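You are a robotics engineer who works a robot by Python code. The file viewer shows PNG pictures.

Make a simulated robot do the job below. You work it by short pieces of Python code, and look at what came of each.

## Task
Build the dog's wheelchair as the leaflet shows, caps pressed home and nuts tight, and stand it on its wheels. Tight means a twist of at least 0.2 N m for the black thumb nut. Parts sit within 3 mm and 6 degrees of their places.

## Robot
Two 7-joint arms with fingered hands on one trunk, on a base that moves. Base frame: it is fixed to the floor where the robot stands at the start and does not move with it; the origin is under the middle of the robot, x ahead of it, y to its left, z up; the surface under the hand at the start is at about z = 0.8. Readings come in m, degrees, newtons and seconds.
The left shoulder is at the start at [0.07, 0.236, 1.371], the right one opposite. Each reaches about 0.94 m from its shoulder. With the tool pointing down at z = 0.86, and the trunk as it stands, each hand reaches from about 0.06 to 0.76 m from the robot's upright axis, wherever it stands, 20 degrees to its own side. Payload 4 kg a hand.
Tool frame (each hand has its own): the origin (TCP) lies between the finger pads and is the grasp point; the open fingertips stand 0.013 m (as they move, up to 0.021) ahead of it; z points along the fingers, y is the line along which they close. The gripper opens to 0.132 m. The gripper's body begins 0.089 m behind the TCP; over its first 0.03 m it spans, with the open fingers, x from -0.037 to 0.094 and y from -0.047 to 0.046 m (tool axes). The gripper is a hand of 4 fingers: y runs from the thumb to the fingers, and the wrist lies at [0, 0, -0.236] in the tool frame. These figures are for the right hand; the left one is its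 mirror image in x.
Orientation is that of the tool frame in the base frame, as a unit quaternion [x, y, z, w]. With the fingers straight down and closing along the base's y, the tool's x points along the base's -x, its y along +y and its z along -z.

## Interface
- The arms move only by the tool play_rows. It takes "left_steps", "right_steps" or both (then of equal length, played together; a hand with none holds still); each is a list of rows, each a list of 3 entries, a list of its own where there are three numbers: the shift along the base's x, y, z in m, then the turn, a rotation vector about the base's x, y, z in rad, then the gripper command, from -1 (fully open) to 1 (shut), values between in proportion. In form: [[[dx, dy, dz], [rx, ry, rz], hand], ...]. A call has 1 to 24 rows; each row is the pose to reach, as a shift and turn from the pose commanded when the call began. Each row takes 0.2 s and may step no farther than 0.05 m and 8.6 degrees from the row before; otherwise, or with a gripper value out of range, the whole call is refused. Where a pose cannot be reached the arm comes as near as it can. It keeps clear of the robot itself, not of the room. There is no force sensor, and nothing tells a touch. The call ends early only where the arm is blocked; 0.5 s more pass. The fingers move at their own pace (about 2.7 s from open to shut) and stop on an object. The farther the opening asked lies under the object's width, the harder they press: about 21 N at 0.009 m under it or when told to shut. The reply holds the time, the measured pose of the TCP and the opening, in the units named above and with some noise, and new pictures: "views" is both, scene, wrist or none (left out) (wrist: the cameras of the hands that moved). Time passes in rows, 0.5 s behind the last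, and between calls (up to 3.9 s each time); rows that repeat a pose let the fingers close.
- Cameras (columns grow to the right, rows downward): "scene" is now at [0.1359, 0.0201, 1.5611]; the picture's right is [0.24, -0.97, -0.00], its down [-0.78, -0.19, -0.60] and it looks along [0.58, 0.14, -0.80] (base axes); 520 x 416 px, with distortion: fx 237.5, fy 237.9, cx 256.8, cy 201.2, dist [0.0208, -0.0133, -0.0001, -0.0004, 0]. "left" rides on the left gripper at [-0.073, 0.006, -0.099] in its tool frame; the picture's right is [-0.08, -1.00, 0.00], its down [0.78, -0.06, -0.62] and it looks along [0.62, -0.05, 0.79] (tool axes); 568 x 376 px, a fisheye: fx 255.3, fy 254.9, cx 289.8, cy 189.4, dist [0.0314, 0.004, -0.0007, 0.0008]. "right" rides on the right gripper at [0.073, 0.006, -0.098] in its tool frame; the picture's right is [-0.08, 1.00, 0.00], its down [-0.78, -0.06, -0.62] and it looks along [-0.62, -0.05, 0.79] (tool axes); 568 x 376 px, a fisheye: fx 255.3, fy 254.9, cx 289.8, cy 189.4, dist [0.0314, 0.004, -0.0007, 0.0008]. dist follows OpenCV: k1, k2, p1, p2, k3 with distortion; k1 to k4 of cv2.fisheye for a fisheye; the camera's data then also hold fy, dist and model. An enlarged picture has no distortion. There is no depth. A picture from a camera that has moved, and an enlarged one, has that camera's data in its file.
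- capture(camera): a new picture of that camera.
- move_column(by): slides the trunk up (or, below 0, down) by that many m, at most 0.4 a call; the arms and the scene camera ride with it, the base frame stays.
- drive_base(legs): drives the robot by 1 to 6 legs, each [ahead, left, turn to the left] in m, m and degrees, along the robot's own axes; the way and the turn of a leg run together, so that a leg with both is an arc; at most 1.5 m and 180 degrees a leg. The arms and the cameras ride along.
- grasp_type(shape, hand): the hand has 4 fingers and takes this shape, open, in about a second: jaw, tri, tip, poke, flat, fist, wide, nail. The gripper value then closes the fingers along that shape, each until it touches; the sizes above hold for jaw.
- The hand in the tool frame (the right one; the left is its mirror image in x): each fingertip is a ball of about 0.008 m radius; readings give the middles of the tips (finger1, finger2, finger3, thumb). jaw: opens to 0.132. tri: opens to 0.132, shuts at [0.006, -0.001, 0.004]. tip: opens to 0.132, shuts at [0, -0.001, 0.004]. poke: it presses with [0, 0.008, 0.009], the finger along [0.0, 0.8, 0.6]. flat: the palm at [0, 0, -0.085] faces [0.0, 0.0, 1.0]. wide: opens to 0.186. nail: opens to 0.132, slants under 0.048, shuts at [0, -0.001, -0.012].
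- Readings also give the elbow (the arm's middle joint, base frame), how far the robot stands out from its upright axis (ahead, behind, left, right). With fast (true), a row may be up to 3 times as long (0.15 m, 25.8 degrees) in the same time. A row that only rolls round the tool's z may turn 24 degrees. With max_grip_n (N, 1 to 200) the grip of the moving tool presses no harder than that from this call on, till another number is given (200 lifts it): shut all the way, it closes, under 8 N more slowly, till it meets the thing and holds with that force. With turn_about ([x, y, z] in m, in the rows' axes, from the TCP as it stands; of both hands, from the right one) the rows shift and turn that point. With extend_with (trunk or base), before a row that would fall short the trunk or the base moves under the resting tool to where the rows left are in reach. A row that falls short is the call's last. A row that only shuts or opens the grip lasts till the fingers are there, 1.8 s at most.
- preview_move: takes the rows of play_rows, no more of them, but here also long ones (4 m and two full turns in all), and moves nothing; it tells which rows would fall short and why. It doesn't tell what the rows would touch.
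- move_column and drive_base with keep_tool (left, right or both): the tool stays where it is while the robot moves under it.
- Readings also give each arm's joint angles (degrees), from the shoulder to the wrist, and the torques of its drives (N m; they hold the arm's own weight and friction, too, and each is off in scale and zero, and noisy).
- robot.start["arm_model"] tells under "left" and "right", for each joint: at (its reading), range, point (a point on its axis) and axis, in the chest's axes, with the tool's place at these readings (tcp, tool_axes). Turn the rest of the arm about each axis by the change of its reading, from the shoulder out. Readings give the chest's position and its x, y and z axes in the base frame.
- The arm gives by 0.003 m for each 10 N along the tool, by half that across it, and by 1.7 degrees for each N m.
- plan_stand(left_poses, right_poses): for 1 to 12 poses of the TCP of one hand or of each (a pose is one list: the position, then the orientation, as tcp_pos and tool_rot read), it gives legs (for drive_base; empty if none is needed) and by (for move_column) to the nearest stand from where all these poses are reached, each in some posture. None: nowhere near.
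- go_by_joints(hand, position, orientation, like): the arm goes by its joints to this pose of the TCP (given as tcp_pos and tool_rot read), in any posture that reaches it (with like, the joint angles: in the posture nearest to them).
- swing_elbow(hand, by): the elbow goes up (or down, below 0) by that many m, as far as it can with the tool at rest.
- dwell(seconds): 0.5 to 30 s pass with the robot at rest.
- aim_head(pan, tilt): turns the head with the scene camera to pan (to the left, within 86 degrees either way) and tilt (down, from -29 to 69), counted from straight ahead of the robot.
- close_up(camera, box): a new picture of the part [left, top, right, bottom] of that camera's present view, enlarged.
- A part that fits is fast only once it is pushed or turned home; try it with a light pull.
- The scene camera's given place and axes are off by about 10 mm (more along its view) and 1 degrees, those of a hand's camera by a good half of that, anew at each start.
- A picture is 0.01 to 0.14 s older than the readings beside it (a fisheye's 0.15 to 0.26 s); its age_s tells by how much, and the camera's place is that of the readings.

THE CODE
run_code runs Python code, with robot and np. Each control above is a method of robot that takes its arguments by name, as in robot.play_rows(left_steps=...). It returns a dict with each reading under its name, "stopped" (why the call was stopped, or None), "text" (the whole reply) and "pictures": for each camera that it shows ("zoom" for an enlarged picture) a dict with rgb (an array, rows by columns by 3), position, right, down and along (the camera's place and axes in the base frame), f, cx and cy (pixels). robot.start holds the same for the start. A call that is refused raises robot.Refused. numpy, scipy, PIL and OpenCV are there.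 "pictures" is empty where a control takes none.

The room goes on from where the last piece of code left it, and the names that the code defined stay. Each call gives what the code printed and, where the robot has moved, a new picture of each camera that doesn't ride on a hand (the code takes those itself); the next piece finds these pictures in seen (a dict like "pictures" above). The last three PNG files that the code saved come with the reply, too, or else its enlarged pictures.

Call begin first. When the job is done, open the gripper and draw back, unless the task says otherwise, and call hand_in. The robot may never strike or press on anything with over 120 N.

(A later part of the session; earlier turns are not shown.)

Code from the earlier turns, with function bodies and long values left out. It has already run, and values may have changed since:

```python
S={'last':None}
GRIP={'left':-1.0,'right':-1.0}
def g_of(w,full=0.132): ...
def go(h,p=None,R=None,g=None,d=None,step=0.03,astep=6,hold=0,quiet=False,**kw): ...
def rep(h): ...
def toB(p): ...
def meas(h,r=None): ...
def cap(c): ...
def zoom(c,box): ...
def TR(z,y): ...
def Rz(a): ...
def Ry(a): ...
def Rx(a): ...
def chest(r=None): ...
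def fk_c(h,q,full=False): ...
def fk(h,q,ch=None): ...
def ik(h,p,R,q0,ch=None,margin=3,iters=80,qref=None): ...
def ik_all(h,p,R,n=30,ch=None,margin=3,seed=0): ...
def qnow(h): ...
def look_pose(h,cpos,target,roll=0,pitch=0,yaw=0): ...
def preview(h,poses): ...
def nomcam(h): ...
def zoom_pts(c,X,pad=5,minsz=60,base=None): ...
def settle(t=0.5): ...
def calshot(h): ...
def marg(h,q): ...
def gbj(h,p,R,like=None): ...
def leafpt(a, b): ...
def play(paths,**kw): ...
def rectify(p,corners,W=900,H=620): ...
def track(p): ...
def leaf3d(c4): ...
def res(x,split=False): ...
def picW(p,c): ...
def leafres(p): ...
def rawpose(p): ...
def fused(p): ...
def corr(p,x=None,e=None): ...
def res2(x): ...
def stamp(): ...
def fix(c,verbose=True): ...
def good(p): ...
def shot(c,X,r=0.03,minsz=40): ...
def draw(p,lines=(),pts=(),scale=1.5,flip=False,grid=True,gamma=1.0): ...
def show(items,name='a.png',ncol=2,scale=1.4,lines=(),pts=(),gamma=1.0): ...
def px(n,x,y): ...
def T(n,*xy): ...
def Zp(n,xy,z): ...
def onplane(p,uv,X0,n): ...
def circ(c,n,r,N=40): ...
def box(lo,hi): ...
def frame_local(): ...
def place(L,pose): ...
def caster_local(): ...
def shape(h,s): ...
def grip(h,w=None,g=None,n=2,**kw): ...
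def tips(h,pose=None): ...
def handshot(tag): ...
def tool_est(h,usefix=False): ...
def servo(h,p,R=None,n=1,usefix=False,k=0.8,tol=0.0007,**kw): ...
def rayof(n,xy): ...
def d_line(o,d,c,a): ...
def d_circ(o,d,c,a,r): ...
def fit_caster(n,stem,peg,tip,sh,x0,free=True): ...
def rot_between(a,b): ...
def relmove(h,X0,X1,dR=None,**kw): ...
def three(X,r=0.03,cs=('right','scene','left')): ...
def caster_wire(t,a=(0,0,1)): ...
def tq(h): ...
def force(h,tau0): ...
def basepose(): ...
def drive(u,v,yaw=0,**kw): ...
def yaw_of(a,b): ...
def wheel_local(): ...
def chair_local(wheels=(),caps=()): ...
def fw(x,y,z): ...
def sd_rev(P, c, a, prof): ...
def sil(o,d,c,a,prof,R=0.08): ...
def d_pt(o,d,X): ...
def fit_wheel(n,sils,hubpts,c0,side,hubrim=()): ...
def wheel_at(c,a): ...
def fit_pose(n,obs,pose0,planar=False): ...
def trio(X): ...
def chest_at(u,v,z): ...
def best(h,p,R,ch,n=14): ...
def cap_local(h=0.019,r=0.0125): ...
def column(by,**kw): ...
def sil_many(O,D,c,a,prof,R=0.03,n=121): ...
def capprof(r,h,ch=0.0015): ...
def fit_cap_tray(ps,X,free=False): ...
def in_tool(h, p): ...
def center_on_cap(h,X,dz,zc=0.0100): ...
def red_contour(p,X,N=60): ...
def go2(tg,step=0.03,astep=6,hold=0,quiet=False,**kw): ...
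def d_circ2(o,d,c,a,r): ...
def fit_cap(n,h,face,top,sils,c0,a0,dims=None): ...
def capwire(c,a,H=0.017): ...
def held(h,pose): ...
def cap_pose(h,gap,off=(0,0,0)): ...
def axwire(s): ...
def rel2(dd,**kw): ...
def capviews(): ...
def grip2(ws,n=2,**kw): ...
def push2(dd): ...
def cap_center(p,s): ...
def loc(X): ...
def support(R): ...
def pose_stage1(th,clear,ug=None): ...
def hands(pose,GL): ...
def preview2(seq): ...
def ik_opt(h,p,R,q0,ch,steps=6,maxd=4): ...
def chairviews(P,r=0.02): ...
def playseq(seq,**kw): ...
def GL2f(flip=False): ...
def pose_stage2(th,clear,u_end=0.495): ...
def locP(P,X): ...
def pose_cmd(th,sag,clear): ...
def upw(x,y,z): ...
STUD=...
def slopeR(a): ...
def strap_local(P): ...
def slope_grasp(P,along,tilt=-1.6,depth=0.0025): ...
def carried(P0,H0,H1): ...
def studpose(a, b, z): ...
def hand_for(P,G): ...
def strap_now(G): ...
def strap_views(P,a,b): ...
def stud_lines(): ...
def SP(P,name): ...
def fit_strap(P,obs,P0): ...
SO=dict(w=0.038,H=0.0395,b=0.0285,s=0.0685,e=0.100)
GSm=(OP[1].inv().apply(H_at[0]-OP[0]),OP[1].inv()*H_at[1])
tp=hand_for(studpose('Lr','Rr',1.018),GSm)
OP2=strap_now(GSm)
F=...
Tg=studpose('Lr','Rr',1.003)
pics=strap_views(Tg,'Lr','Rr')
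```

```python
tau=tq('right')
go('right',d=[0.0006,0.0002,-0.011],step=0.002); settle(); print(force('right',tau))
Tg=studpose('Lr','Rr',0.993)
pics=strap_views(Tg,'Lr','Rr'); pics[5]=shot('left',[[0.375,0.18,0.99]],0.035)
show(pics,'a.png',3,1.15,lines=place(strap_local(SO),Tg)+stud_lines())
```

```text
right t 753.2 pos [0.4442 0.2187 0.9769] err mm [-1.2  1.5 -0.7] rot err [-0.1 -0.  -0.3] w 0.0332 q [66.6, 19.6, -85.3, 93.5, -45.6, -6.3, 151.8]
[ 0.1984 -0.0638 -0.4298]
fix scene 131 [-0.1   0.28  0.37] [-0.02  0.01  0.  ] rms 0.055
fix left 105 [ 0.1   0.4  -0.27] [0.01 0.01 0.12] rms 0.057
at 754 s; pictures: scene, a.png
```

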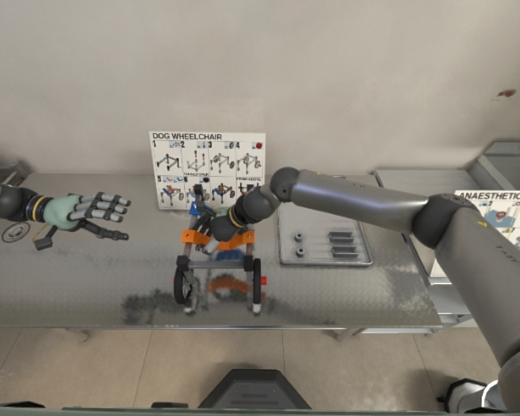

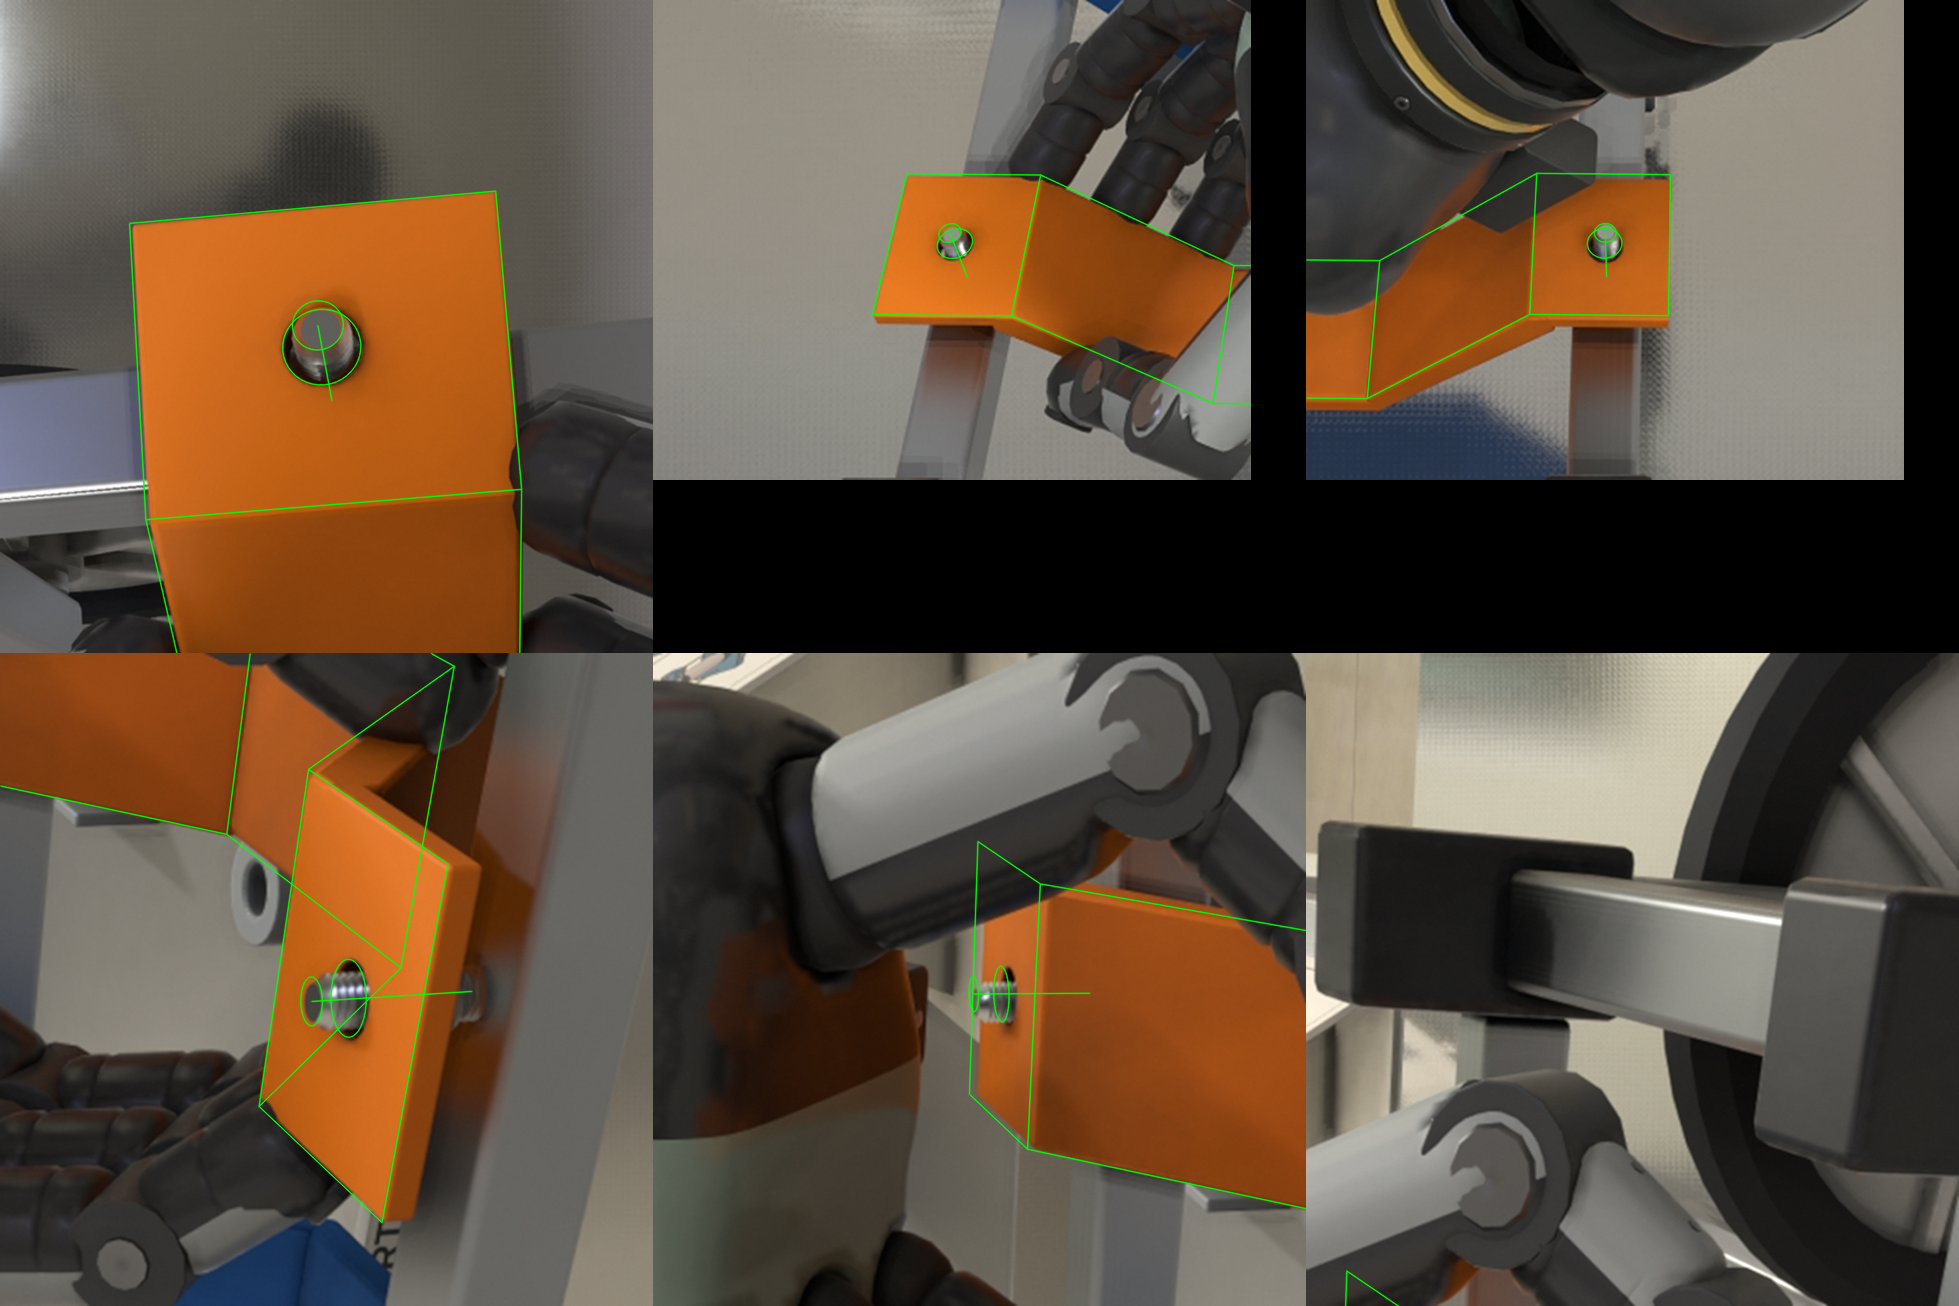

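```python
for dz in (-0.007,-0.0025):
    go('right',d=[0.0002,0,dz],step=0.002); settle(); print(force('right',tau).round(1))
grip2({'right':0.050},n=2); settle()
go('right',d=[0,-0.004,0.02],step=0.005,quiet=True)
go('right',d=[0,-0.03,0.08],step=0.02,quiet=True)
go('right',[0.47,-0.03,1.08],step=0.03); settle()
fix('scene'); fix('left')
Tg=studpose('Lr','Rr',0.9815)
pics=[shot('scene',[STUD['Lr']],0.035),shot('scene',[STUD['Rr']],0.035),shot('left',[STUD['Rr']],0.03),shot('left',[STUD['Lr']],0.03),shot('scene',[upw(-0.26,0.1,0),upw(0.06,0.14,0.2),upw(0.06,-0.14,0.2),upw(-0.26,-0.1,0)],0.01)]
show(pics,'a.png',3,1.15,lines=place(strap_local(SO),Tg)+stud_lines())
```

```text
right t 754.8 pos [0.4459 0.2168 0.9692] err mm [ 0.3 -0.3 -1.4] rot err [-0.1 -0.1 -0.2] w 0.0332 q [66.0, 19.6, -85.5, 92.8, -45.0, -6.2, 150.8]
[-0.2  0.1 -0.6]
right t 756.0 pos [0.4468 0.2188 0.9687] err mm [1.  1.6 0.6] rot err [ 0.2 -0.2 -0.4] w 0.0336 q [65.8, 19.7, -85.5, 92.7, -44.7, -6.3, 150.6]
[-1.   0.3 -4.1]
right t 764.0 pos [ 0.4697 -0.0285  1.078 ] err mm [-0.3  1.5 -2. ] rot err [ 0.  -0.2 -0. ] w 0.05 q [75.4, 54.1, -77.5, 107.8, -56.6, 16.8, 145.9]
fix scene 136 [-0.12 -0.02  0.18] [-0.01 -0.01  0.  ] rms 0.05
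fix left 104 [ 0.27  0.49 -0.33] [0.   0.01 0.12] rms 0.048
at 764 s; pictures: scene, a.png
```

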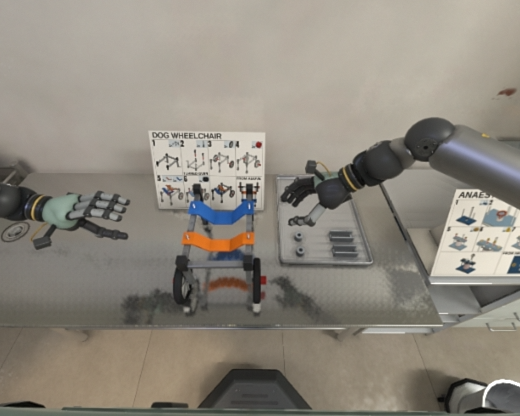

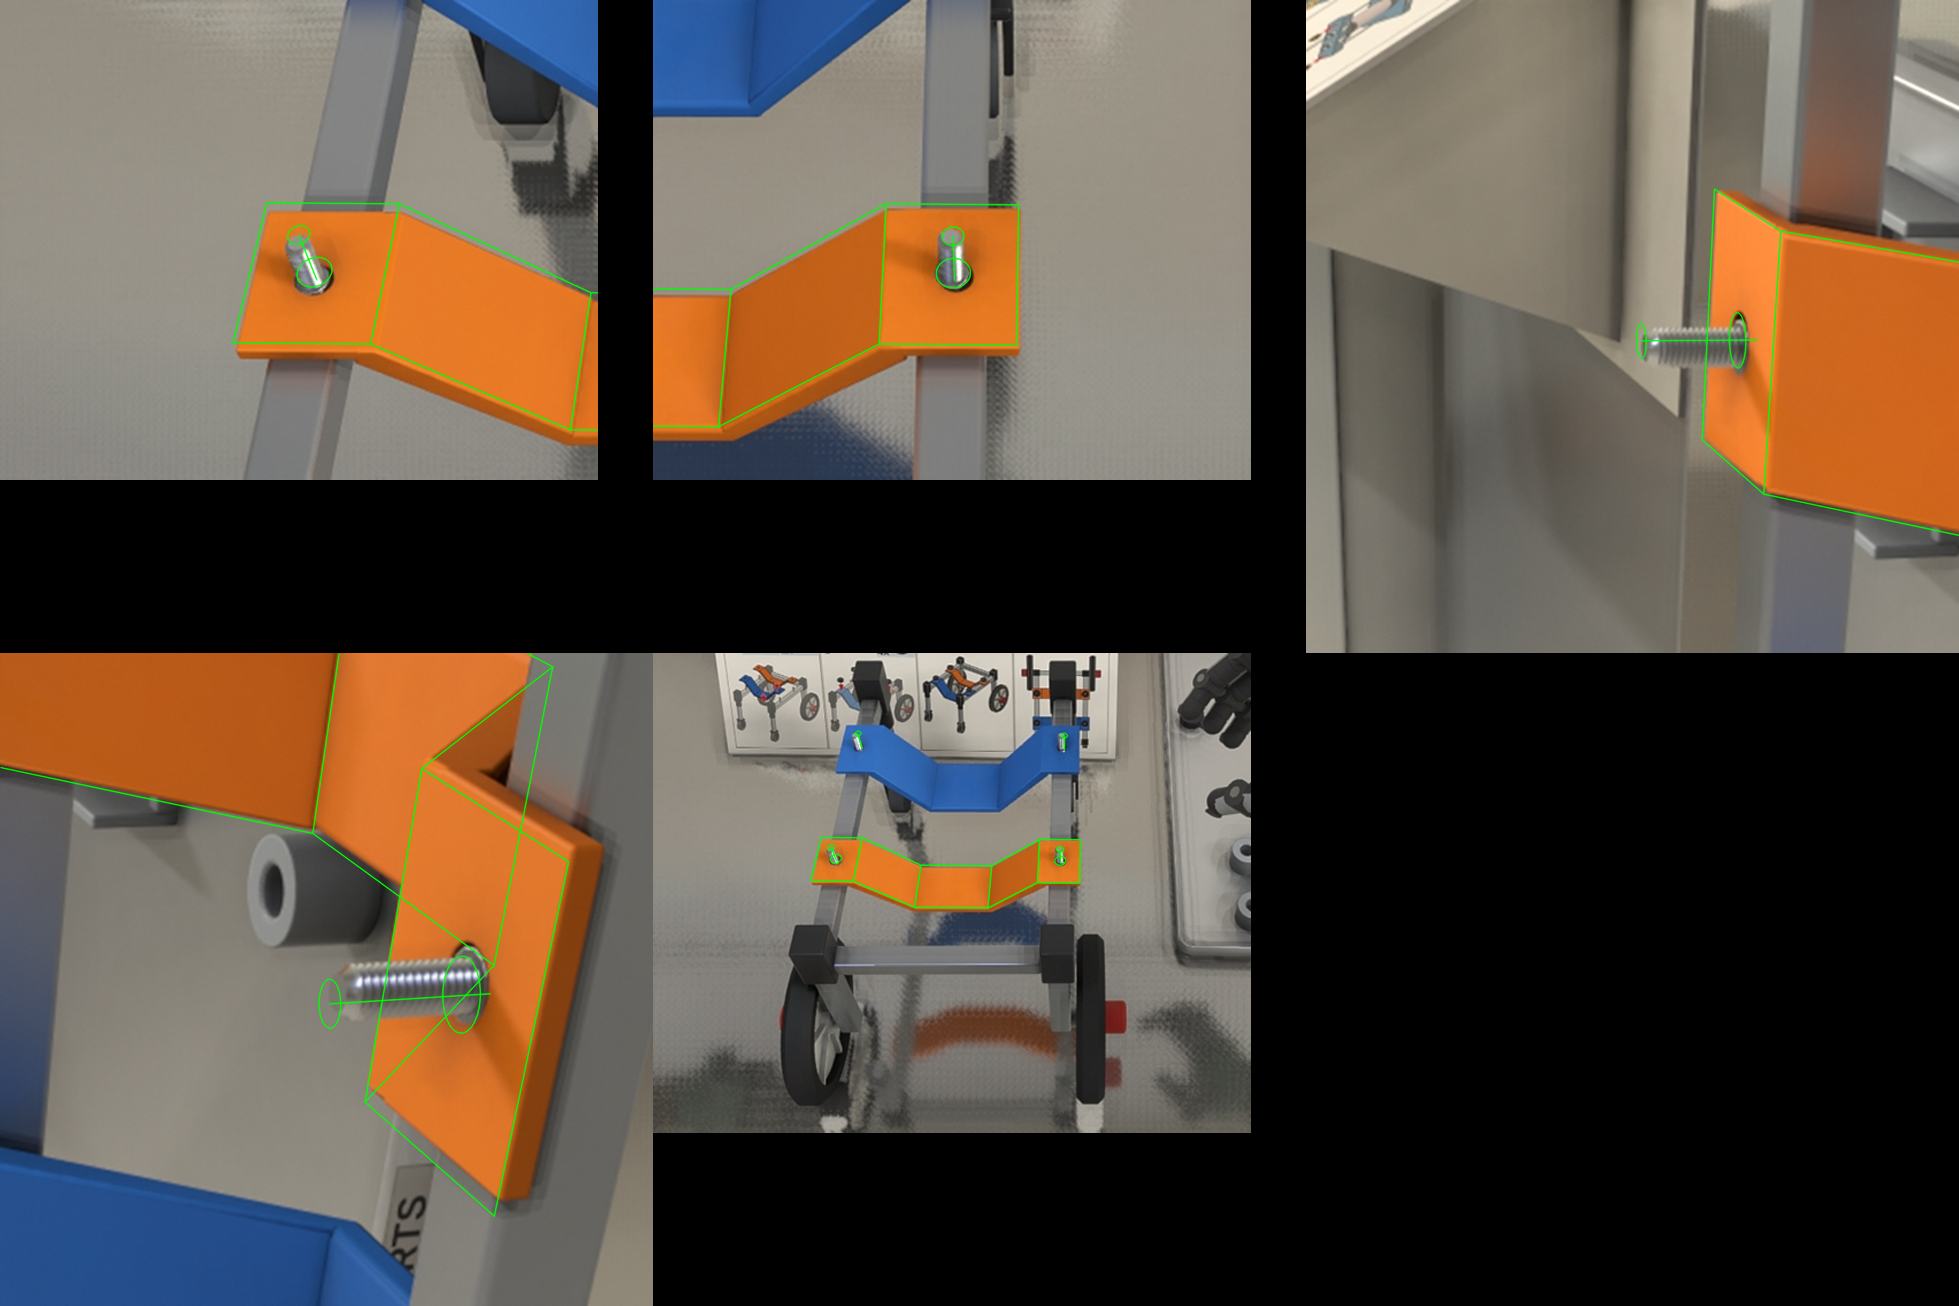

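```python
for s in ('tri','tip','jaw'):
    shape('right',s)
    for w in (0.036,0.024):
        grip2({'right':w},n=2); settle()
        print(s,w,S['last']['right_gripper_width'],np.array(S['last']['right_fingertips']).round(4).tolist())
```

```text
tri 0.036 0.0369 [[0.0237, 0.0263, 0.0056], [0.0001, 0.0261, 0.0051], [-0.0235, 0.0997, -0.0102], [-0.0008, -0.0279, 0.0047]]
tri 0.024 0.024 [[0.0233, 0.0201, 0.0055], [0.0005, 0.02, 0.0054], [-0.0229, 0.1017, -0.0121], [0.0004, -0.0217, 0.0027]]
tip 0.036 0.0368 [[0.0235, 0.1011, -0.011], [-0.0004, 0.0257, 0.0054], [-0.0226, 0.1018, -0.0114], [0.0, -0.0279, 0.0031]]
tip 0.024 0.024 [[0.0229, 0.0987, -0.0071], [0.0002, 0.02, 0.005], [-0.0227, 0.1001, -0.0095], [0.0005, -0.0208, 0.0031]]
jaw 0.036 0.0362 [[0.023, 0.0244, 0.0055], [-0.0009, 0.0253, 0.0055], [-0.0228, 0.0264, 0.0053], [-0.0001, -0.027, 0.003]]
jaw 0.024 0.024 [[0.0232, 0.0196, 0.0047], [-0.0002, 0.0205, 0.0065], [-0.0226, 0.0202, 0.0049], [0.0, -0.0219, 0.0043]]
at 783 s; pictures: scene
```

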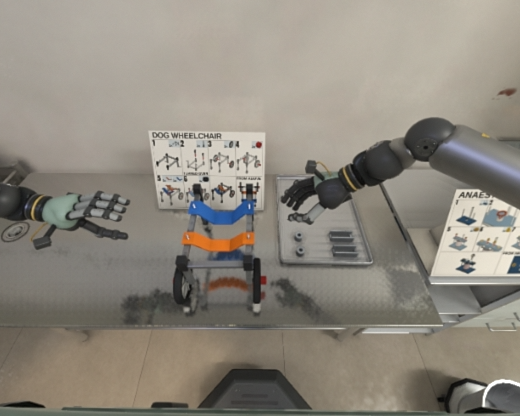

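```python
NUTS=[np.array([0.7335,-0.050,0.8165]),np.array([0.750,-0.2095,0.8165]),np.array([0.734,-0.2774,0.8165]),np.array([0.8305,-0.299,0.8165])]
def DR(az):  # right hand, tool down, fingers toward azimuth az (deg from +u, counter-clockwise)
    return TR([0,0,-1],[np.cos(np.radians(az)),np.sin(np.radians(az)),0])
def best_ik(h,p,R,ch,seeds):
    out=[]
    for s in seeds:
        q,e=ik(h,p,R,s,ch)
        for k in range(4): q,e=ik_opt(h,p,R,q,ch)
        out.append((e>2e-3,-marg(h,q),q,e))
    out.sort(key=lambda x:x[:2]); return out[0][2],out[0][3]
seeds=[[132,48,-121,128,-74,22,75],[100,30,-110,70,-60,50,75],[90,20,-100,40,-70,60,75]]
for bu,bv,cz in ((0.045,0.036,1.15),(0.045,0.036,1.25),(0.045,0.036,1.35),(0.045,0.10,1.3),(-0.03,0.10,1.35)):
    ch=chest_at(bu,bv,cz); print('stand',bu,bv,cz)
    for nm,p in [('N%d'%i,n+[0,0,0.004]) for i,n in enumerate(NUTS)]+[(k,STUD[k]+[0,0,0.005]) for k in STUD]:
        q,e=best_ik('right',p,DR(90),ch,seeds); print('  ',nm,q.round(0),round(e,4),round(marg('right',q)))
```

```text
stand 0.045 0.036 1.15
   N0 [  99.   -4. -131.   40.  -68.   37.   48.] 0.0 16
   N1 [  99.   11. -132.   40.  -69.   36.   33.] 0.0 15
   N2 [ 101.   20. -131.   47.  -68.   32.   29.] 0.0 16
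   N3 [  98.   11. -146.   31.  -48.   54.   40.] 0.0887 1
   Rr [ 137.    4. -110.  109.  -57.   39.  109.] 0.0 27
   Rf [ 132.   -2. -119.   87.  -62.   44.   89.] 0.0 21
   Lf [ 118.  -22. -101.   55.  -83.   32.   78.] 0.0323 1
   Lr [ 129.  -22. -101.   75.  -71.   41.  101.] 0.0063 1
stand 0.045 0.036 1.25
   N0 [  86.   -9. -136.   27.  -61.   37.   47.] 0.0 11
   N1 [  86.    6. -133.   27.  -63.   36.   31.] 0.0 14
   N2 [  88.   17. -127.   36.  -64.   28.   26.] 0.0 20
   N3 [  78.    4. -146.    3.  -53.   54.   29.] 0.0587 1
   Rr [ 123.    2. -112.  111.  -59.   24.  109.] 0.0 25
   Rf [ 119.   -1. -118.   89.  -62.   30.   90.] 0.0 22
   Lf [103. -22. -98.  55. -83.  17.  78.] 0.0271 1
   Lr [106. -22. -94.  74. -83.  17.  97.] 0.0076 1
stand 0.045 0.036 1.35
   N0 [  78.   -9. -146.   26.  -45.   39.   59.] 0.0204 1
   N1 [  69.   -2. -146.    4.  -50.   48.   37.] 0.0136 1
   N2 [  74.    7. -146.   16.  -46.   45.   37.] 0.0021 1
   N3 [  70.    4. -146.    3.  -36.   57.   44.] 0.1108 1
   Rr [ 108.   -0. -115.  108.  -61.   10.  106.] 0.0 23
   Rf [ 105.   -2. -118.   85.  -63.   17.   88.] 0.0 21
   Lf [ 87. -22. -93.  50. -83.  -1.  72.] 0.0281 1
   Lr [ 89. -22. -96.  71. -83.   1.  93.] 0.0101 1
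stand 0.045 0.1 1.3
   N0 [  80.   -4. -135.   23.  -59.   34.   40.] 0.0 12
   N1 [  79.    7. -146.   18.  -50.   47.   35.] 0.0018 1
   N2 [  78.   13. -143.   17.  -53.   46.   26.] 0.0 4
   N3 [  74.    9. -146.    3.  -40.   59.   36.] 0.1047 1
   Rr [ 118.   10. -117.  119.  -58.   14.  106.] 0.0 25
   Rf [ 114.    8. -121.   97.  -60.   21.   88.] 0.0 24
   Lf [ 106.  -18. -112.   64.  -72.   25.   84.] 0.0 5
   Lr [ 110.  -15. -108.   91.  -67.   20.  106.] 0.0 8
stand -0.03 0.1 1.35
   N0 [  70.   -9. -146.    4.  -46.   50.   49.] 0.0745 1
   N1 [  70.    2. -146.    3.  -38.   56.   44.] 0.099 1
   N2 [  70.    8. -146.    3.  -37.   56.   39.] 0.0938 1
   N3 [  72.    9. -146.    3.  -23.   63.   54.] 0.2003 1
   Rr [ 108.    9. -120.  102.  -60.   13.   92.] 0.0 24
   Rf [ 104.    2. -122.   74.  -63.   22.   73.] 0.0 21
   Lf [  94.  -22. -112.   40.  -75.   20.   65.] 0.0182 1
   Lr [  99.  -16. -110.   71.  -71.   16.   89.] 0.0 7
at 783 s; pictures: none, as the robot has not moved
```

```python
shape('right','tip'); GRIP['right']=g_of(0.05)
go('right',[0.52,-0.12,1.08],quiet=True)
drive(0.045,0.04,keep_tool='left')
column(-0.13,keep_tool='left')
print(preview('right',[(np.array([0.66,-0.20,0.93]),DR(90))])['text'].splitlines()[0])
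r=go('right',[0.66,-0.20,0.93],DR(90),step=0.02,astep=6)
```

```text
drive None (array([0.0493, 0.0367]), -0.40000000000000036)
column None [0.0516 0.0385 1.2263] [-0.706, 0.234]
every row is in reach
right t 796.3 pos [ 0.6601 -0.2     0.9296] err mm [ 0.1  0.  -0.4] rot err [ 0.  -0.   0.3] w 0.0499 q [110.1, 29.0, -123.5, 81.3, -69.3, 20.6, 50.4]
at 796 s; pictures: scene
```

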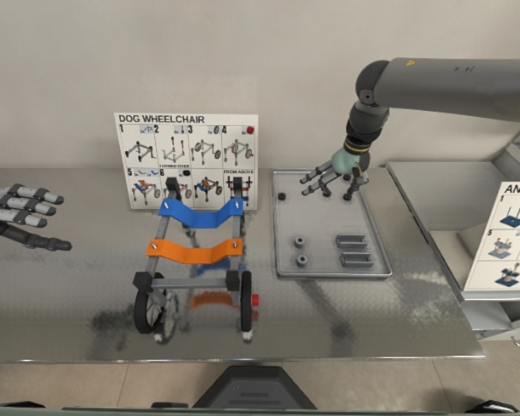

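```python
def nut_local(R=0.013):  # origin at the middle of the top face
    return [circ((0,0,0),(0,0,1),R),circ((0,0,-0.011),(0,0,1),R),circ((0,0,0),(0,0,1),0.003),circ((0,0,-0.017),(0,0,1),0.0065)]
go('right',[0.745,-0.2095,0.87],DR(90),step=0.015); settle()
fix('scene')
pics=[shot('right',[NUTS[1]],0.02),shot('scene',[NUTS[1]],0.02),shot('right',[NUTS[2]],0.02),shot('scene',[NUTS[2]],0.02),shot('right',[NUTS[3]],0.04),shot('scene',[NUTS[0]],0.03)]
NL=sum([place(nut_local(),(n+[0,0,0.0055],Rz(0))) for n in NUTS],[])
show(pics,'a.png',3,1.15,gamma=0.6)
show(pics,'b.png',3,1.15,lines=NL,gamma=0.6)
```

```text
right t 798.2 pos [ 0.7448 -0.2076  0.8697] err mm [-0.2  1.9 -0.3] rot err [-0.   0.2  0. ] w 0.0499 q [97.1, 13.1, -128.9, 43.9, -67.2, 31.1, 34.4]
fix scene 135 [-0.3  -0.08  0.05] [0.   0.   0.01] rms 0.049
at 799 s; pictures: scene, a.png, b.png
```

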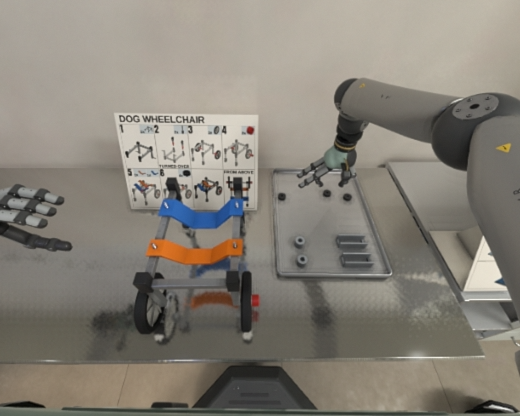

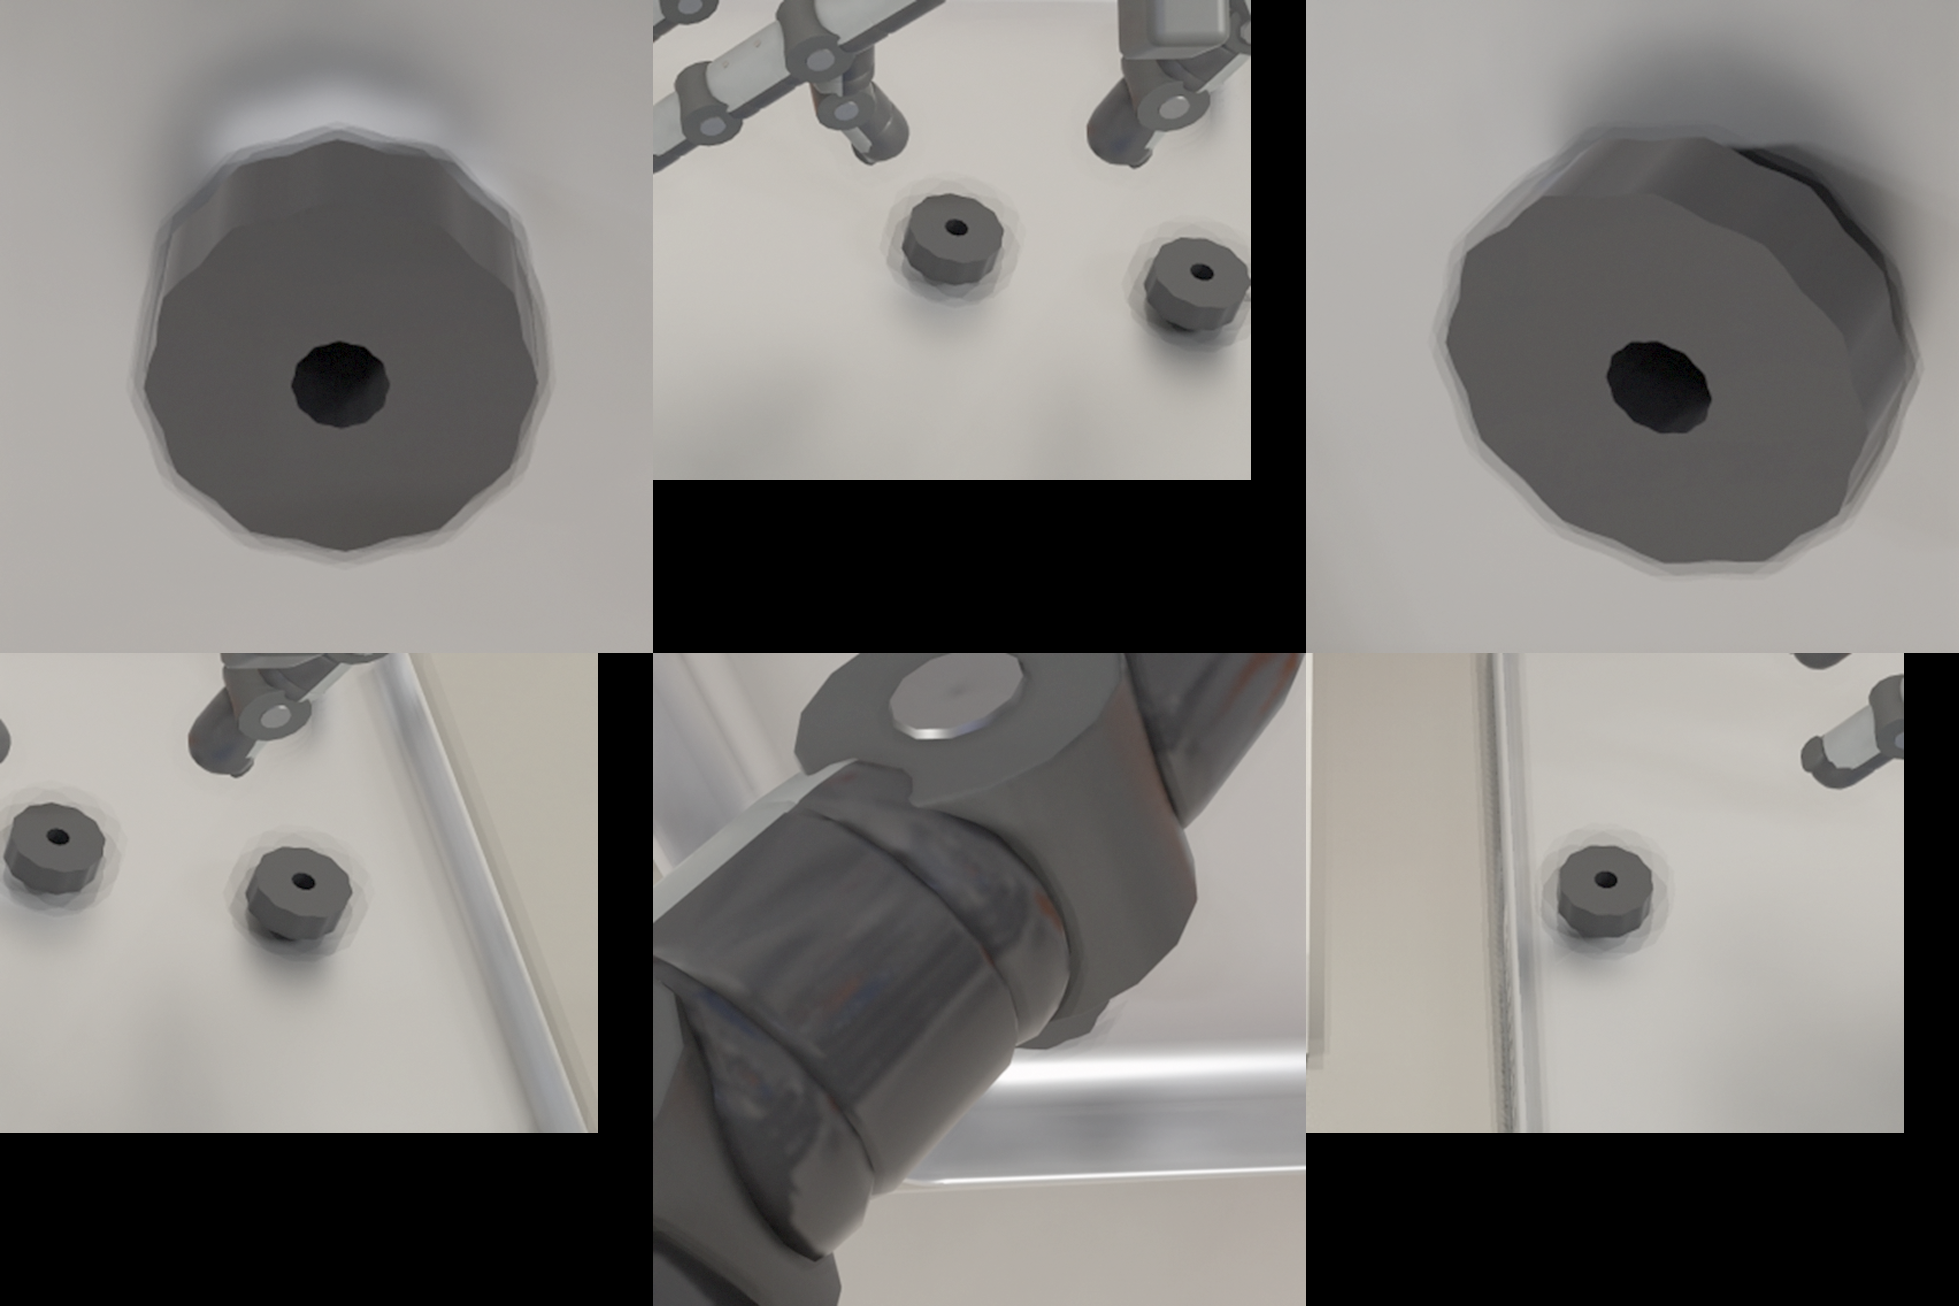

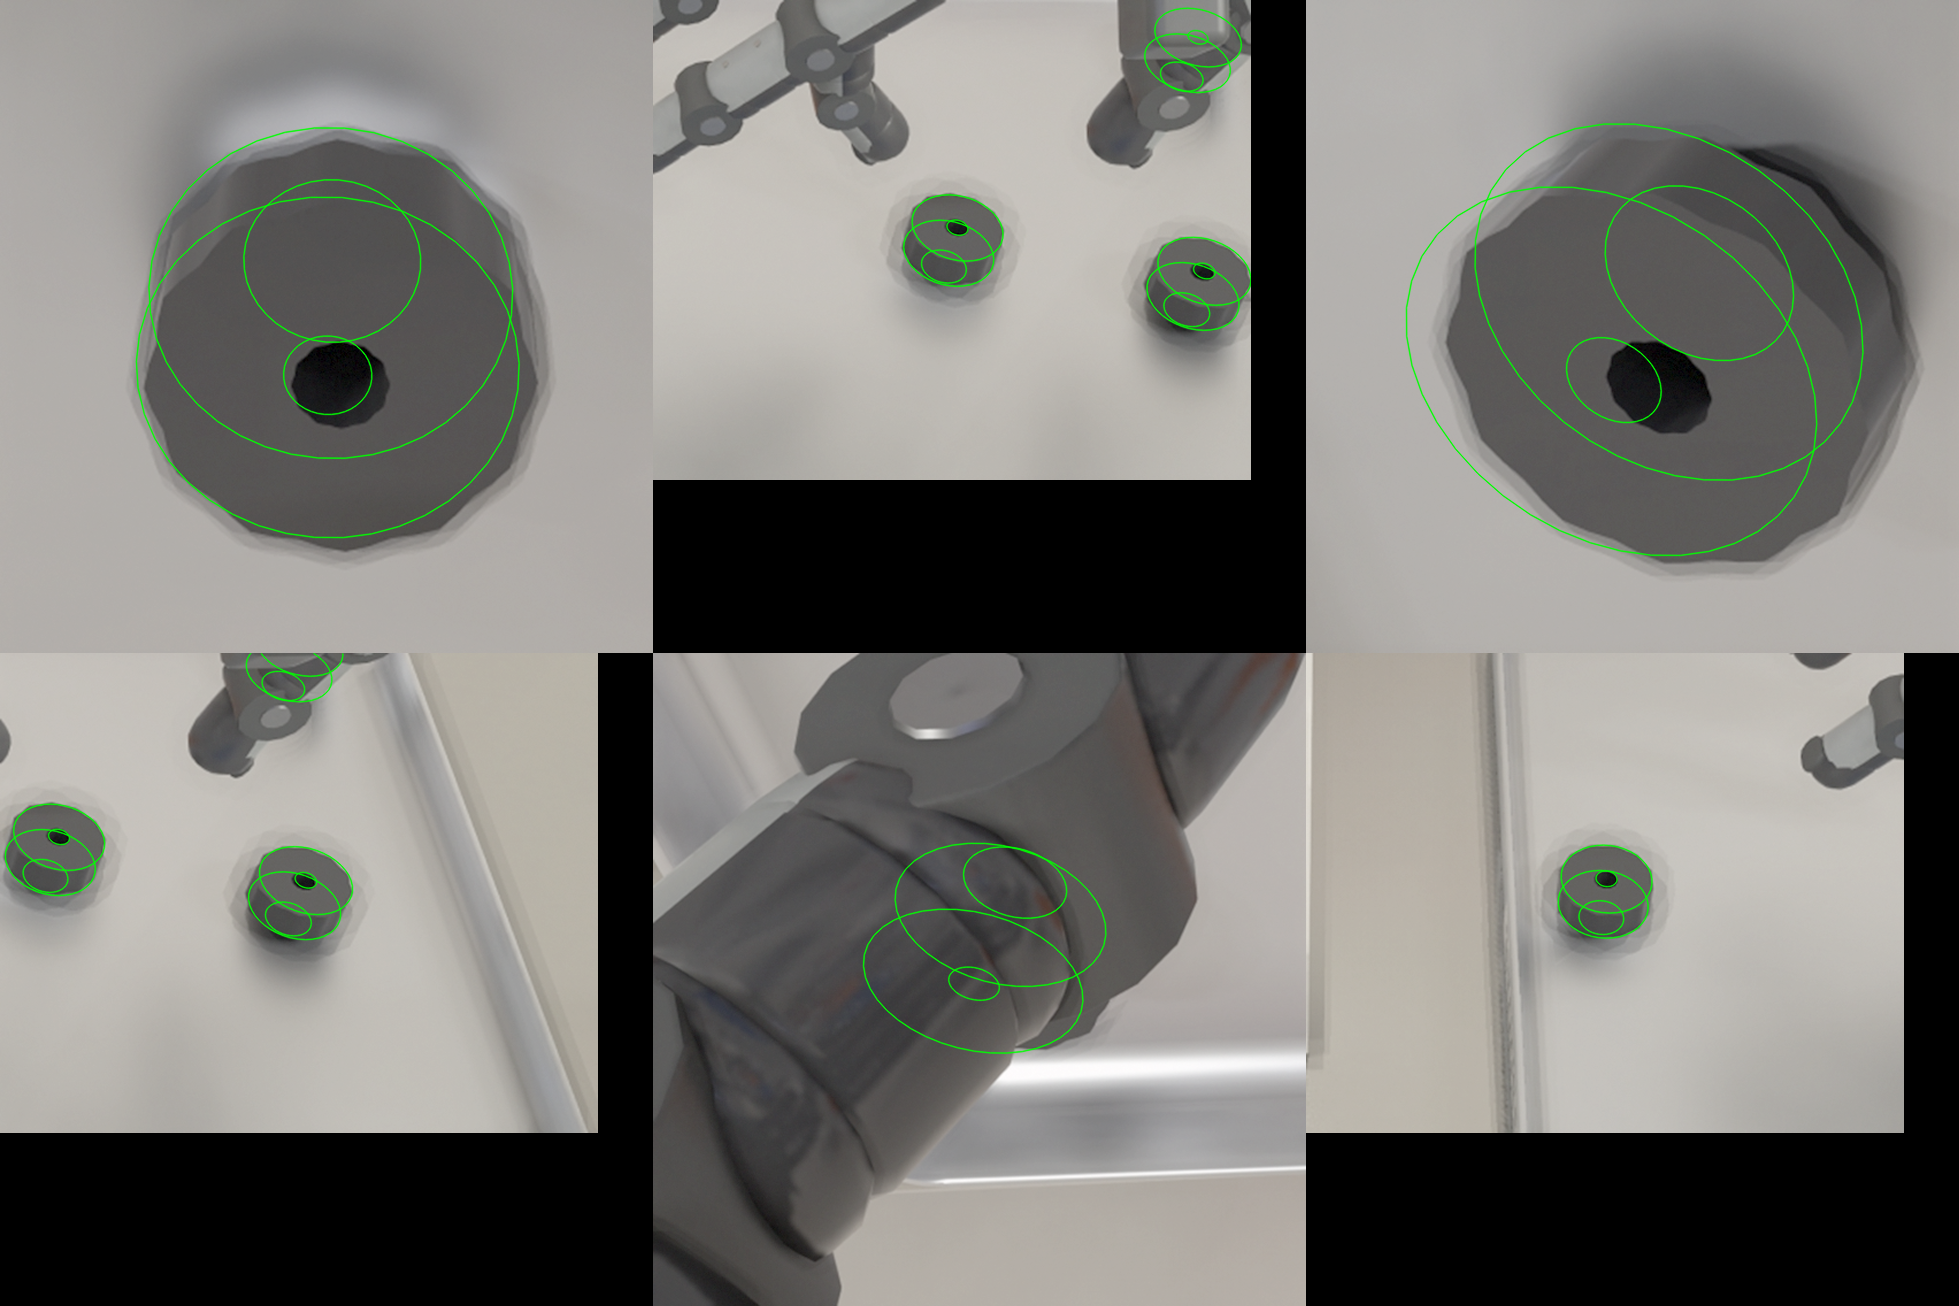

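```python
print(T('a',(341,384),(956,227)),T('a',(1659,387),(1202,271)))
for z in (0.822,0.824):
    a,b=Zp('a',(144,386),z),Zp('a',(538,382),z); c,d=Zp('a',(339,205),z),Zp('a',(345,551),z)
    print(z,(a+b)/2,np.linalg.norm(a-b),np.linalg.norm(c-d),np.degrees(np.arctan2(*(b-a)[1::-1])))
print('near lower corner',onplane(*px('a',338,139),Zp('a',(339,205),0.823),[1,0,0]))
print(meas('right')[0], pics[0]['tool'][0])
```

```text
(array([ 0.7503, -0.2089,  0.8222]), array([0.4, 0.4])) (array([ 0.7363, -0.2774,  0.8187]), array([1., 1.]))
0.822 [ 0.7507 -0.2086  0.822 ] 0.026854372854681514 0.026545553889330255 86.48519668294503
0.824 [ 0.7496 -0.2085  0.824 ] 0.026489723176175397 0.02618509759627556 86.48519668294463
near lower corner [ 0.7372 -0.2079  0.8126]
[ 0.7449 -0.2077  0.8698] [ 0.7455 -0.208   0.87  ]
at 799 s; pictures: none, as the robot has not moved
```

```python
def nut_local(R=0.0133): return [circ((0,0,0),(0,0,1),R),circ((0,0,-0.0105),(0,0,1),R),circ((0,0,0),(0,0,1),0.0032),circ((0,0,-0.017),(0,0,1),0.0065)]
TILT=-2.3
def nut_hand(top,az,dz=-0.005):  # hand pose that pinches a level nut whose top face centre is at top
    R=DR(az)*Rx(TILT); return np.array(top)+[0,0,dz]-R.apply([0,0,0.004]),R
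N=np.array([0.7503,-0.2086,0.8225])
grip2({'right':0.038},n=2)
p,R=nut_hand(N,101.5)
go('right',p+[0,0,0.022],R,step=0.01,quiet=True)
servo('right',p,R,n=1,step=0.005)
print((tips('right')-N).round(4))
pa=shot('right',[N-[0,0,0.005]],0.025)
grip2({'right':0.029},n=2); grip2({'right':0.013},n=3); settle(); rep('right'); print((tips('right')-N).round(4))
pb=shot('right',[N-[0,0,0.005]],0.025)
go('right',d=[0,0,0.02],step=0.005,quiet=True); settle()
pc=shot('right',[N+[0,0,0.015]],0.025); fix('scene'); pd=shot('scene',[N+[0,0,0.015]],0.025)
show([pa,pb,pc,pd],'a.png',2,1.4,lines=place(nut_local(),(N,Rz(0)))+place(nut_local(),(N+[0,0,0.02],Rz(0))),gamma=0.6)
```

```text
right servo [ 0.7503 -0.2088  0.8215] err [ 1.3 -0.7  1. ] [ 0.01 -0.21 -0.04] q [  90.9   10.6 -131.3   35.7  -62.3   34.9   21.7]
[[-0.0415  0.0929  0.0134]
 [-0.0044  0.0252 -0.0049]
 [ 0.0045  0.102   0.0142]
 [ 0.0077 -0.0296 -0.0055]]
right t 807.6 pos [ 0.7522 -0.2101  0.8219] err mm [ 1.9 -1.3  0.4] rot err [ 0.  -0.2 -0.1] w 0.0205 q [90.9, 10.6, -131.3, 35.7, -62.3, 34.9, 21.7]
[[-0.0368  0.0728 -0.0004]
 [-0.0022  0.0154 -0.0043]
 [ 0.0081  0.0851  0.0002]
 [ 0.0062 -0.0197 -0.0043]]
fix scene 135 [-0.39 -0.02 -0.  ] [0.01 0.01 0.01] rms 0.049
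at 809 s; pictures: scene, a.png
```

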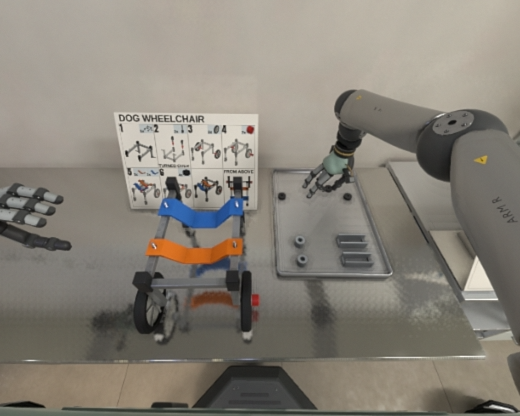

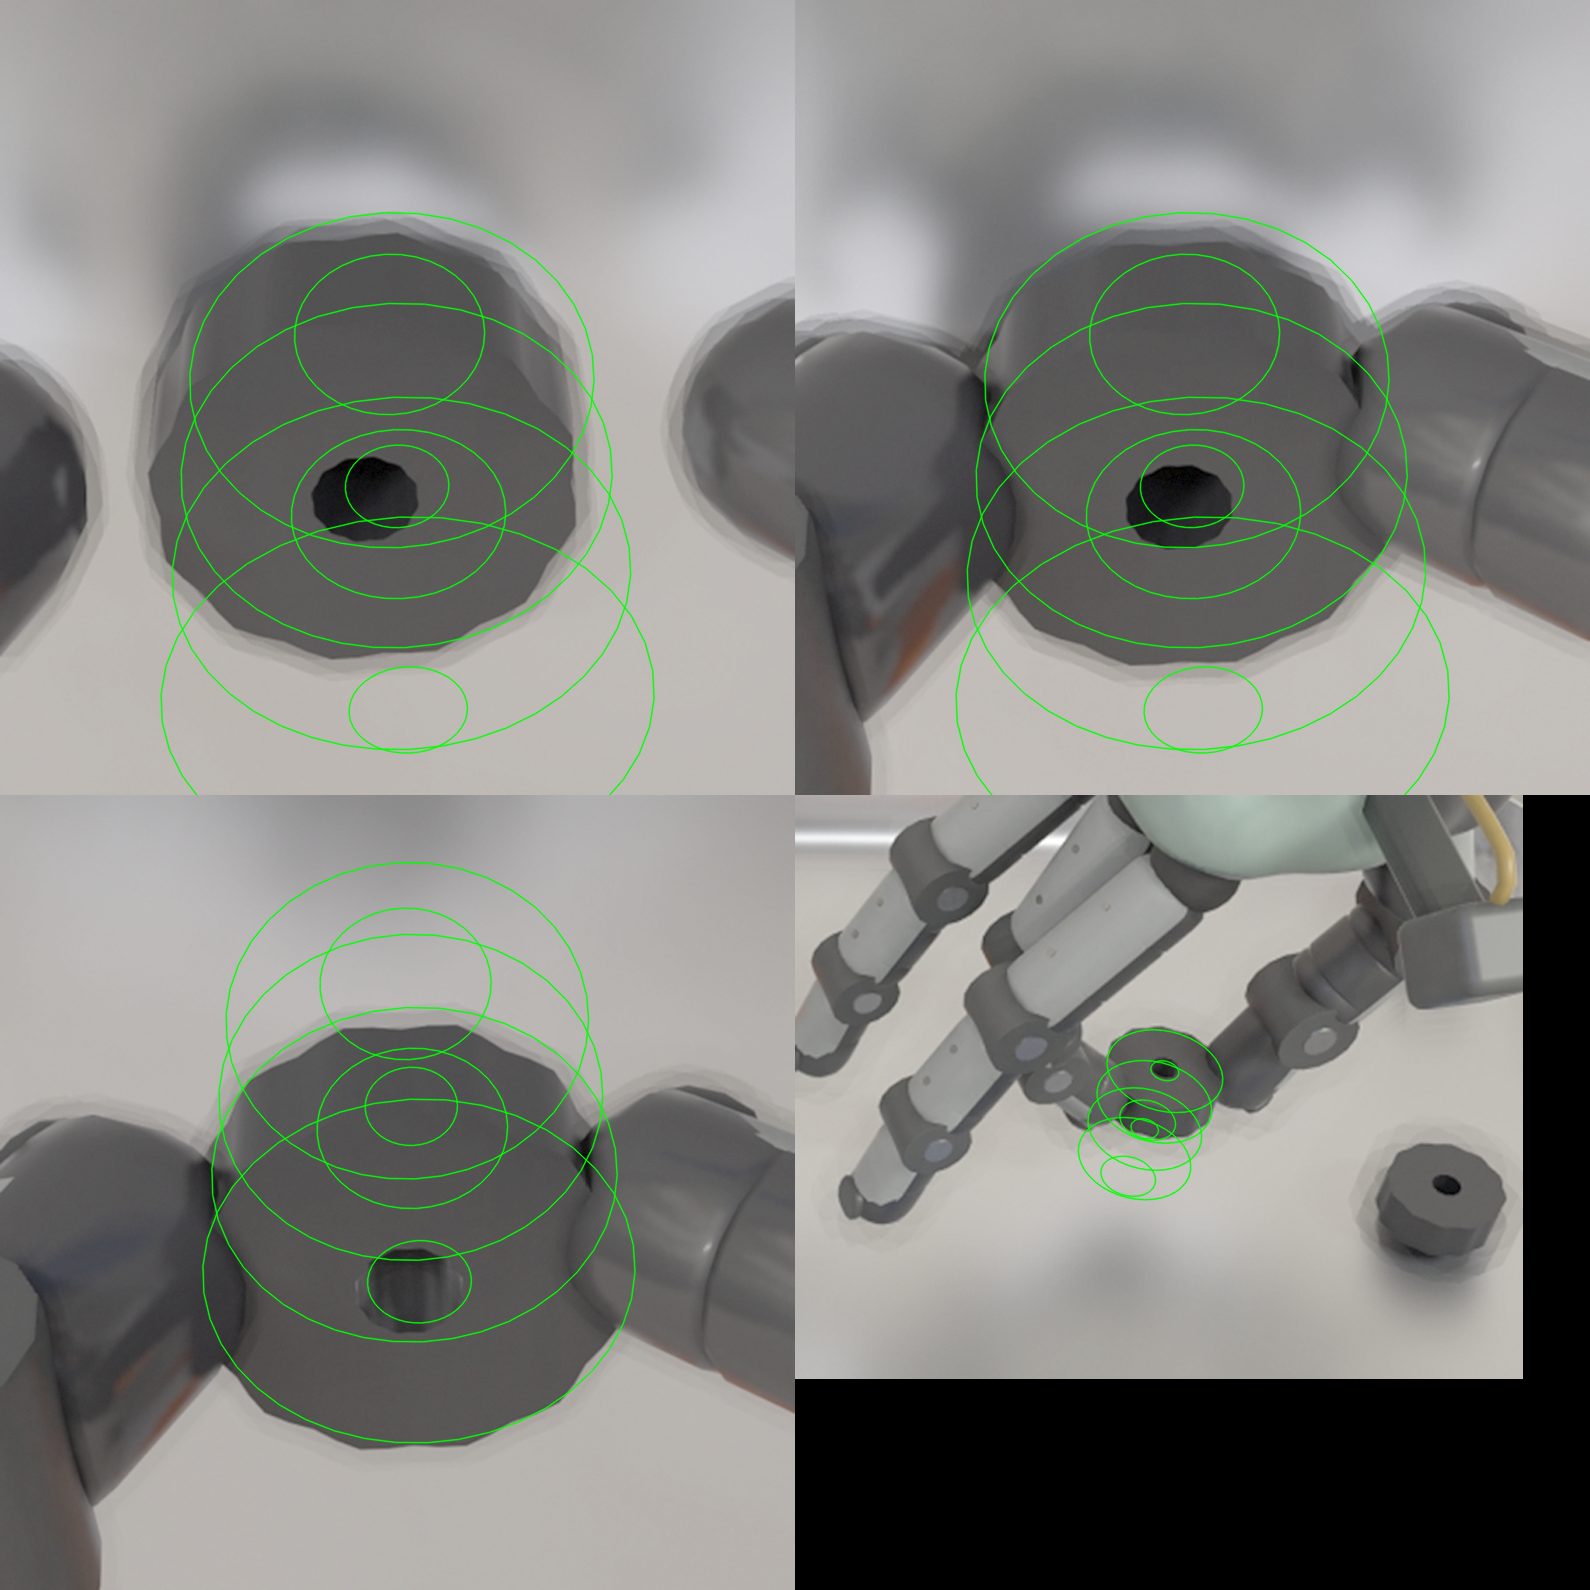

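```python
def turn_to(h,az0,az1,top,dz=-0.005,step=20,dzs=0.0,**kw):
    n=max(1,int(np.ceil(abs(az1-az0)/step))); P=[]
    for i in range(1,n+1):
        p,R=nut_hand(np.array(top)+[0,0,dzs*i/n],az0+(az1-az0)*i/n,dz); P.append((p,R,GRIP[h]))
    return play({h:P},**kw)
go('right',d=[-0.03,0,0.05],step=0.02,quiet=True)
go('left',[0.50,0.37,1.07],TR([0,-0.94,-0.34],[0,-0.34,0.94]),quiet=True)
top=np.array([0.58,-0.10,1.05]); p,R=nut_hand(top,101.5); go('right',p,R,step=0.03)
r=turn_to('right',101.5,245,top,step=8); rep('right')
top=STUD['Rf']+[0,0,0.05]; p,R=nut_hand(top,245); go('right',p,R,step=0.025,quiet=True)
top=STUD['Rf']+[0,0,0.017+0.008]; p,R=nut_hand(top,245); go('right',p,R,step=0.008); settle()
def nut_views(k,top,gamma=0.6,extra=()):
    fix('scene',False); fix('left',False); X=[np.array(top),STUD[k]-[0,0,0.012]]
    pics=[shot('right',X,0.016),shot('scene',X,0.016,minsz=30),shot('left',X,0.016,minsz=30)]
    show(pics,'a.png',3,1.15,gamma=gamma); show(pics,'b.png',3,1.15,lines=place(nut_local(),(np.array(top),Rz(0)))+stud_lines()+list(extra),gamma=gamma); return pics
pics=nut_views('Rf',top)
```

```text
right t 813.9 pos [ 0.5785 -0.0986  1.0493] err mm [-1.6  1.5  0.3] rot err [-0.1 -0.2 -0.1] w 0.0203 q [126.5, 26.6, -118.2, 100.7, -71.4, 30.5, 59.7]
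right t 818.0 pos [ 0.5781 -0.0999  1.0486] err mm [-2.  -0.  -0.4] rot err [-0.2  0.3 -0.1] w 0.0203 q [133.2, 19.0, -129.0, 99.9, -63.9, 36.5, -80.9]
right t 822.0 pos [0.5557 0.0851 1.0219] err mm [0.4 0.7 0.4] rot err [0.2 0.3 0.3] w 0.0203 q [125.6, -2.9, -118.9, 87.9, -62.4, 37.7, -65.6]
at 823 s; pictures: scene, a.png, b.png
```

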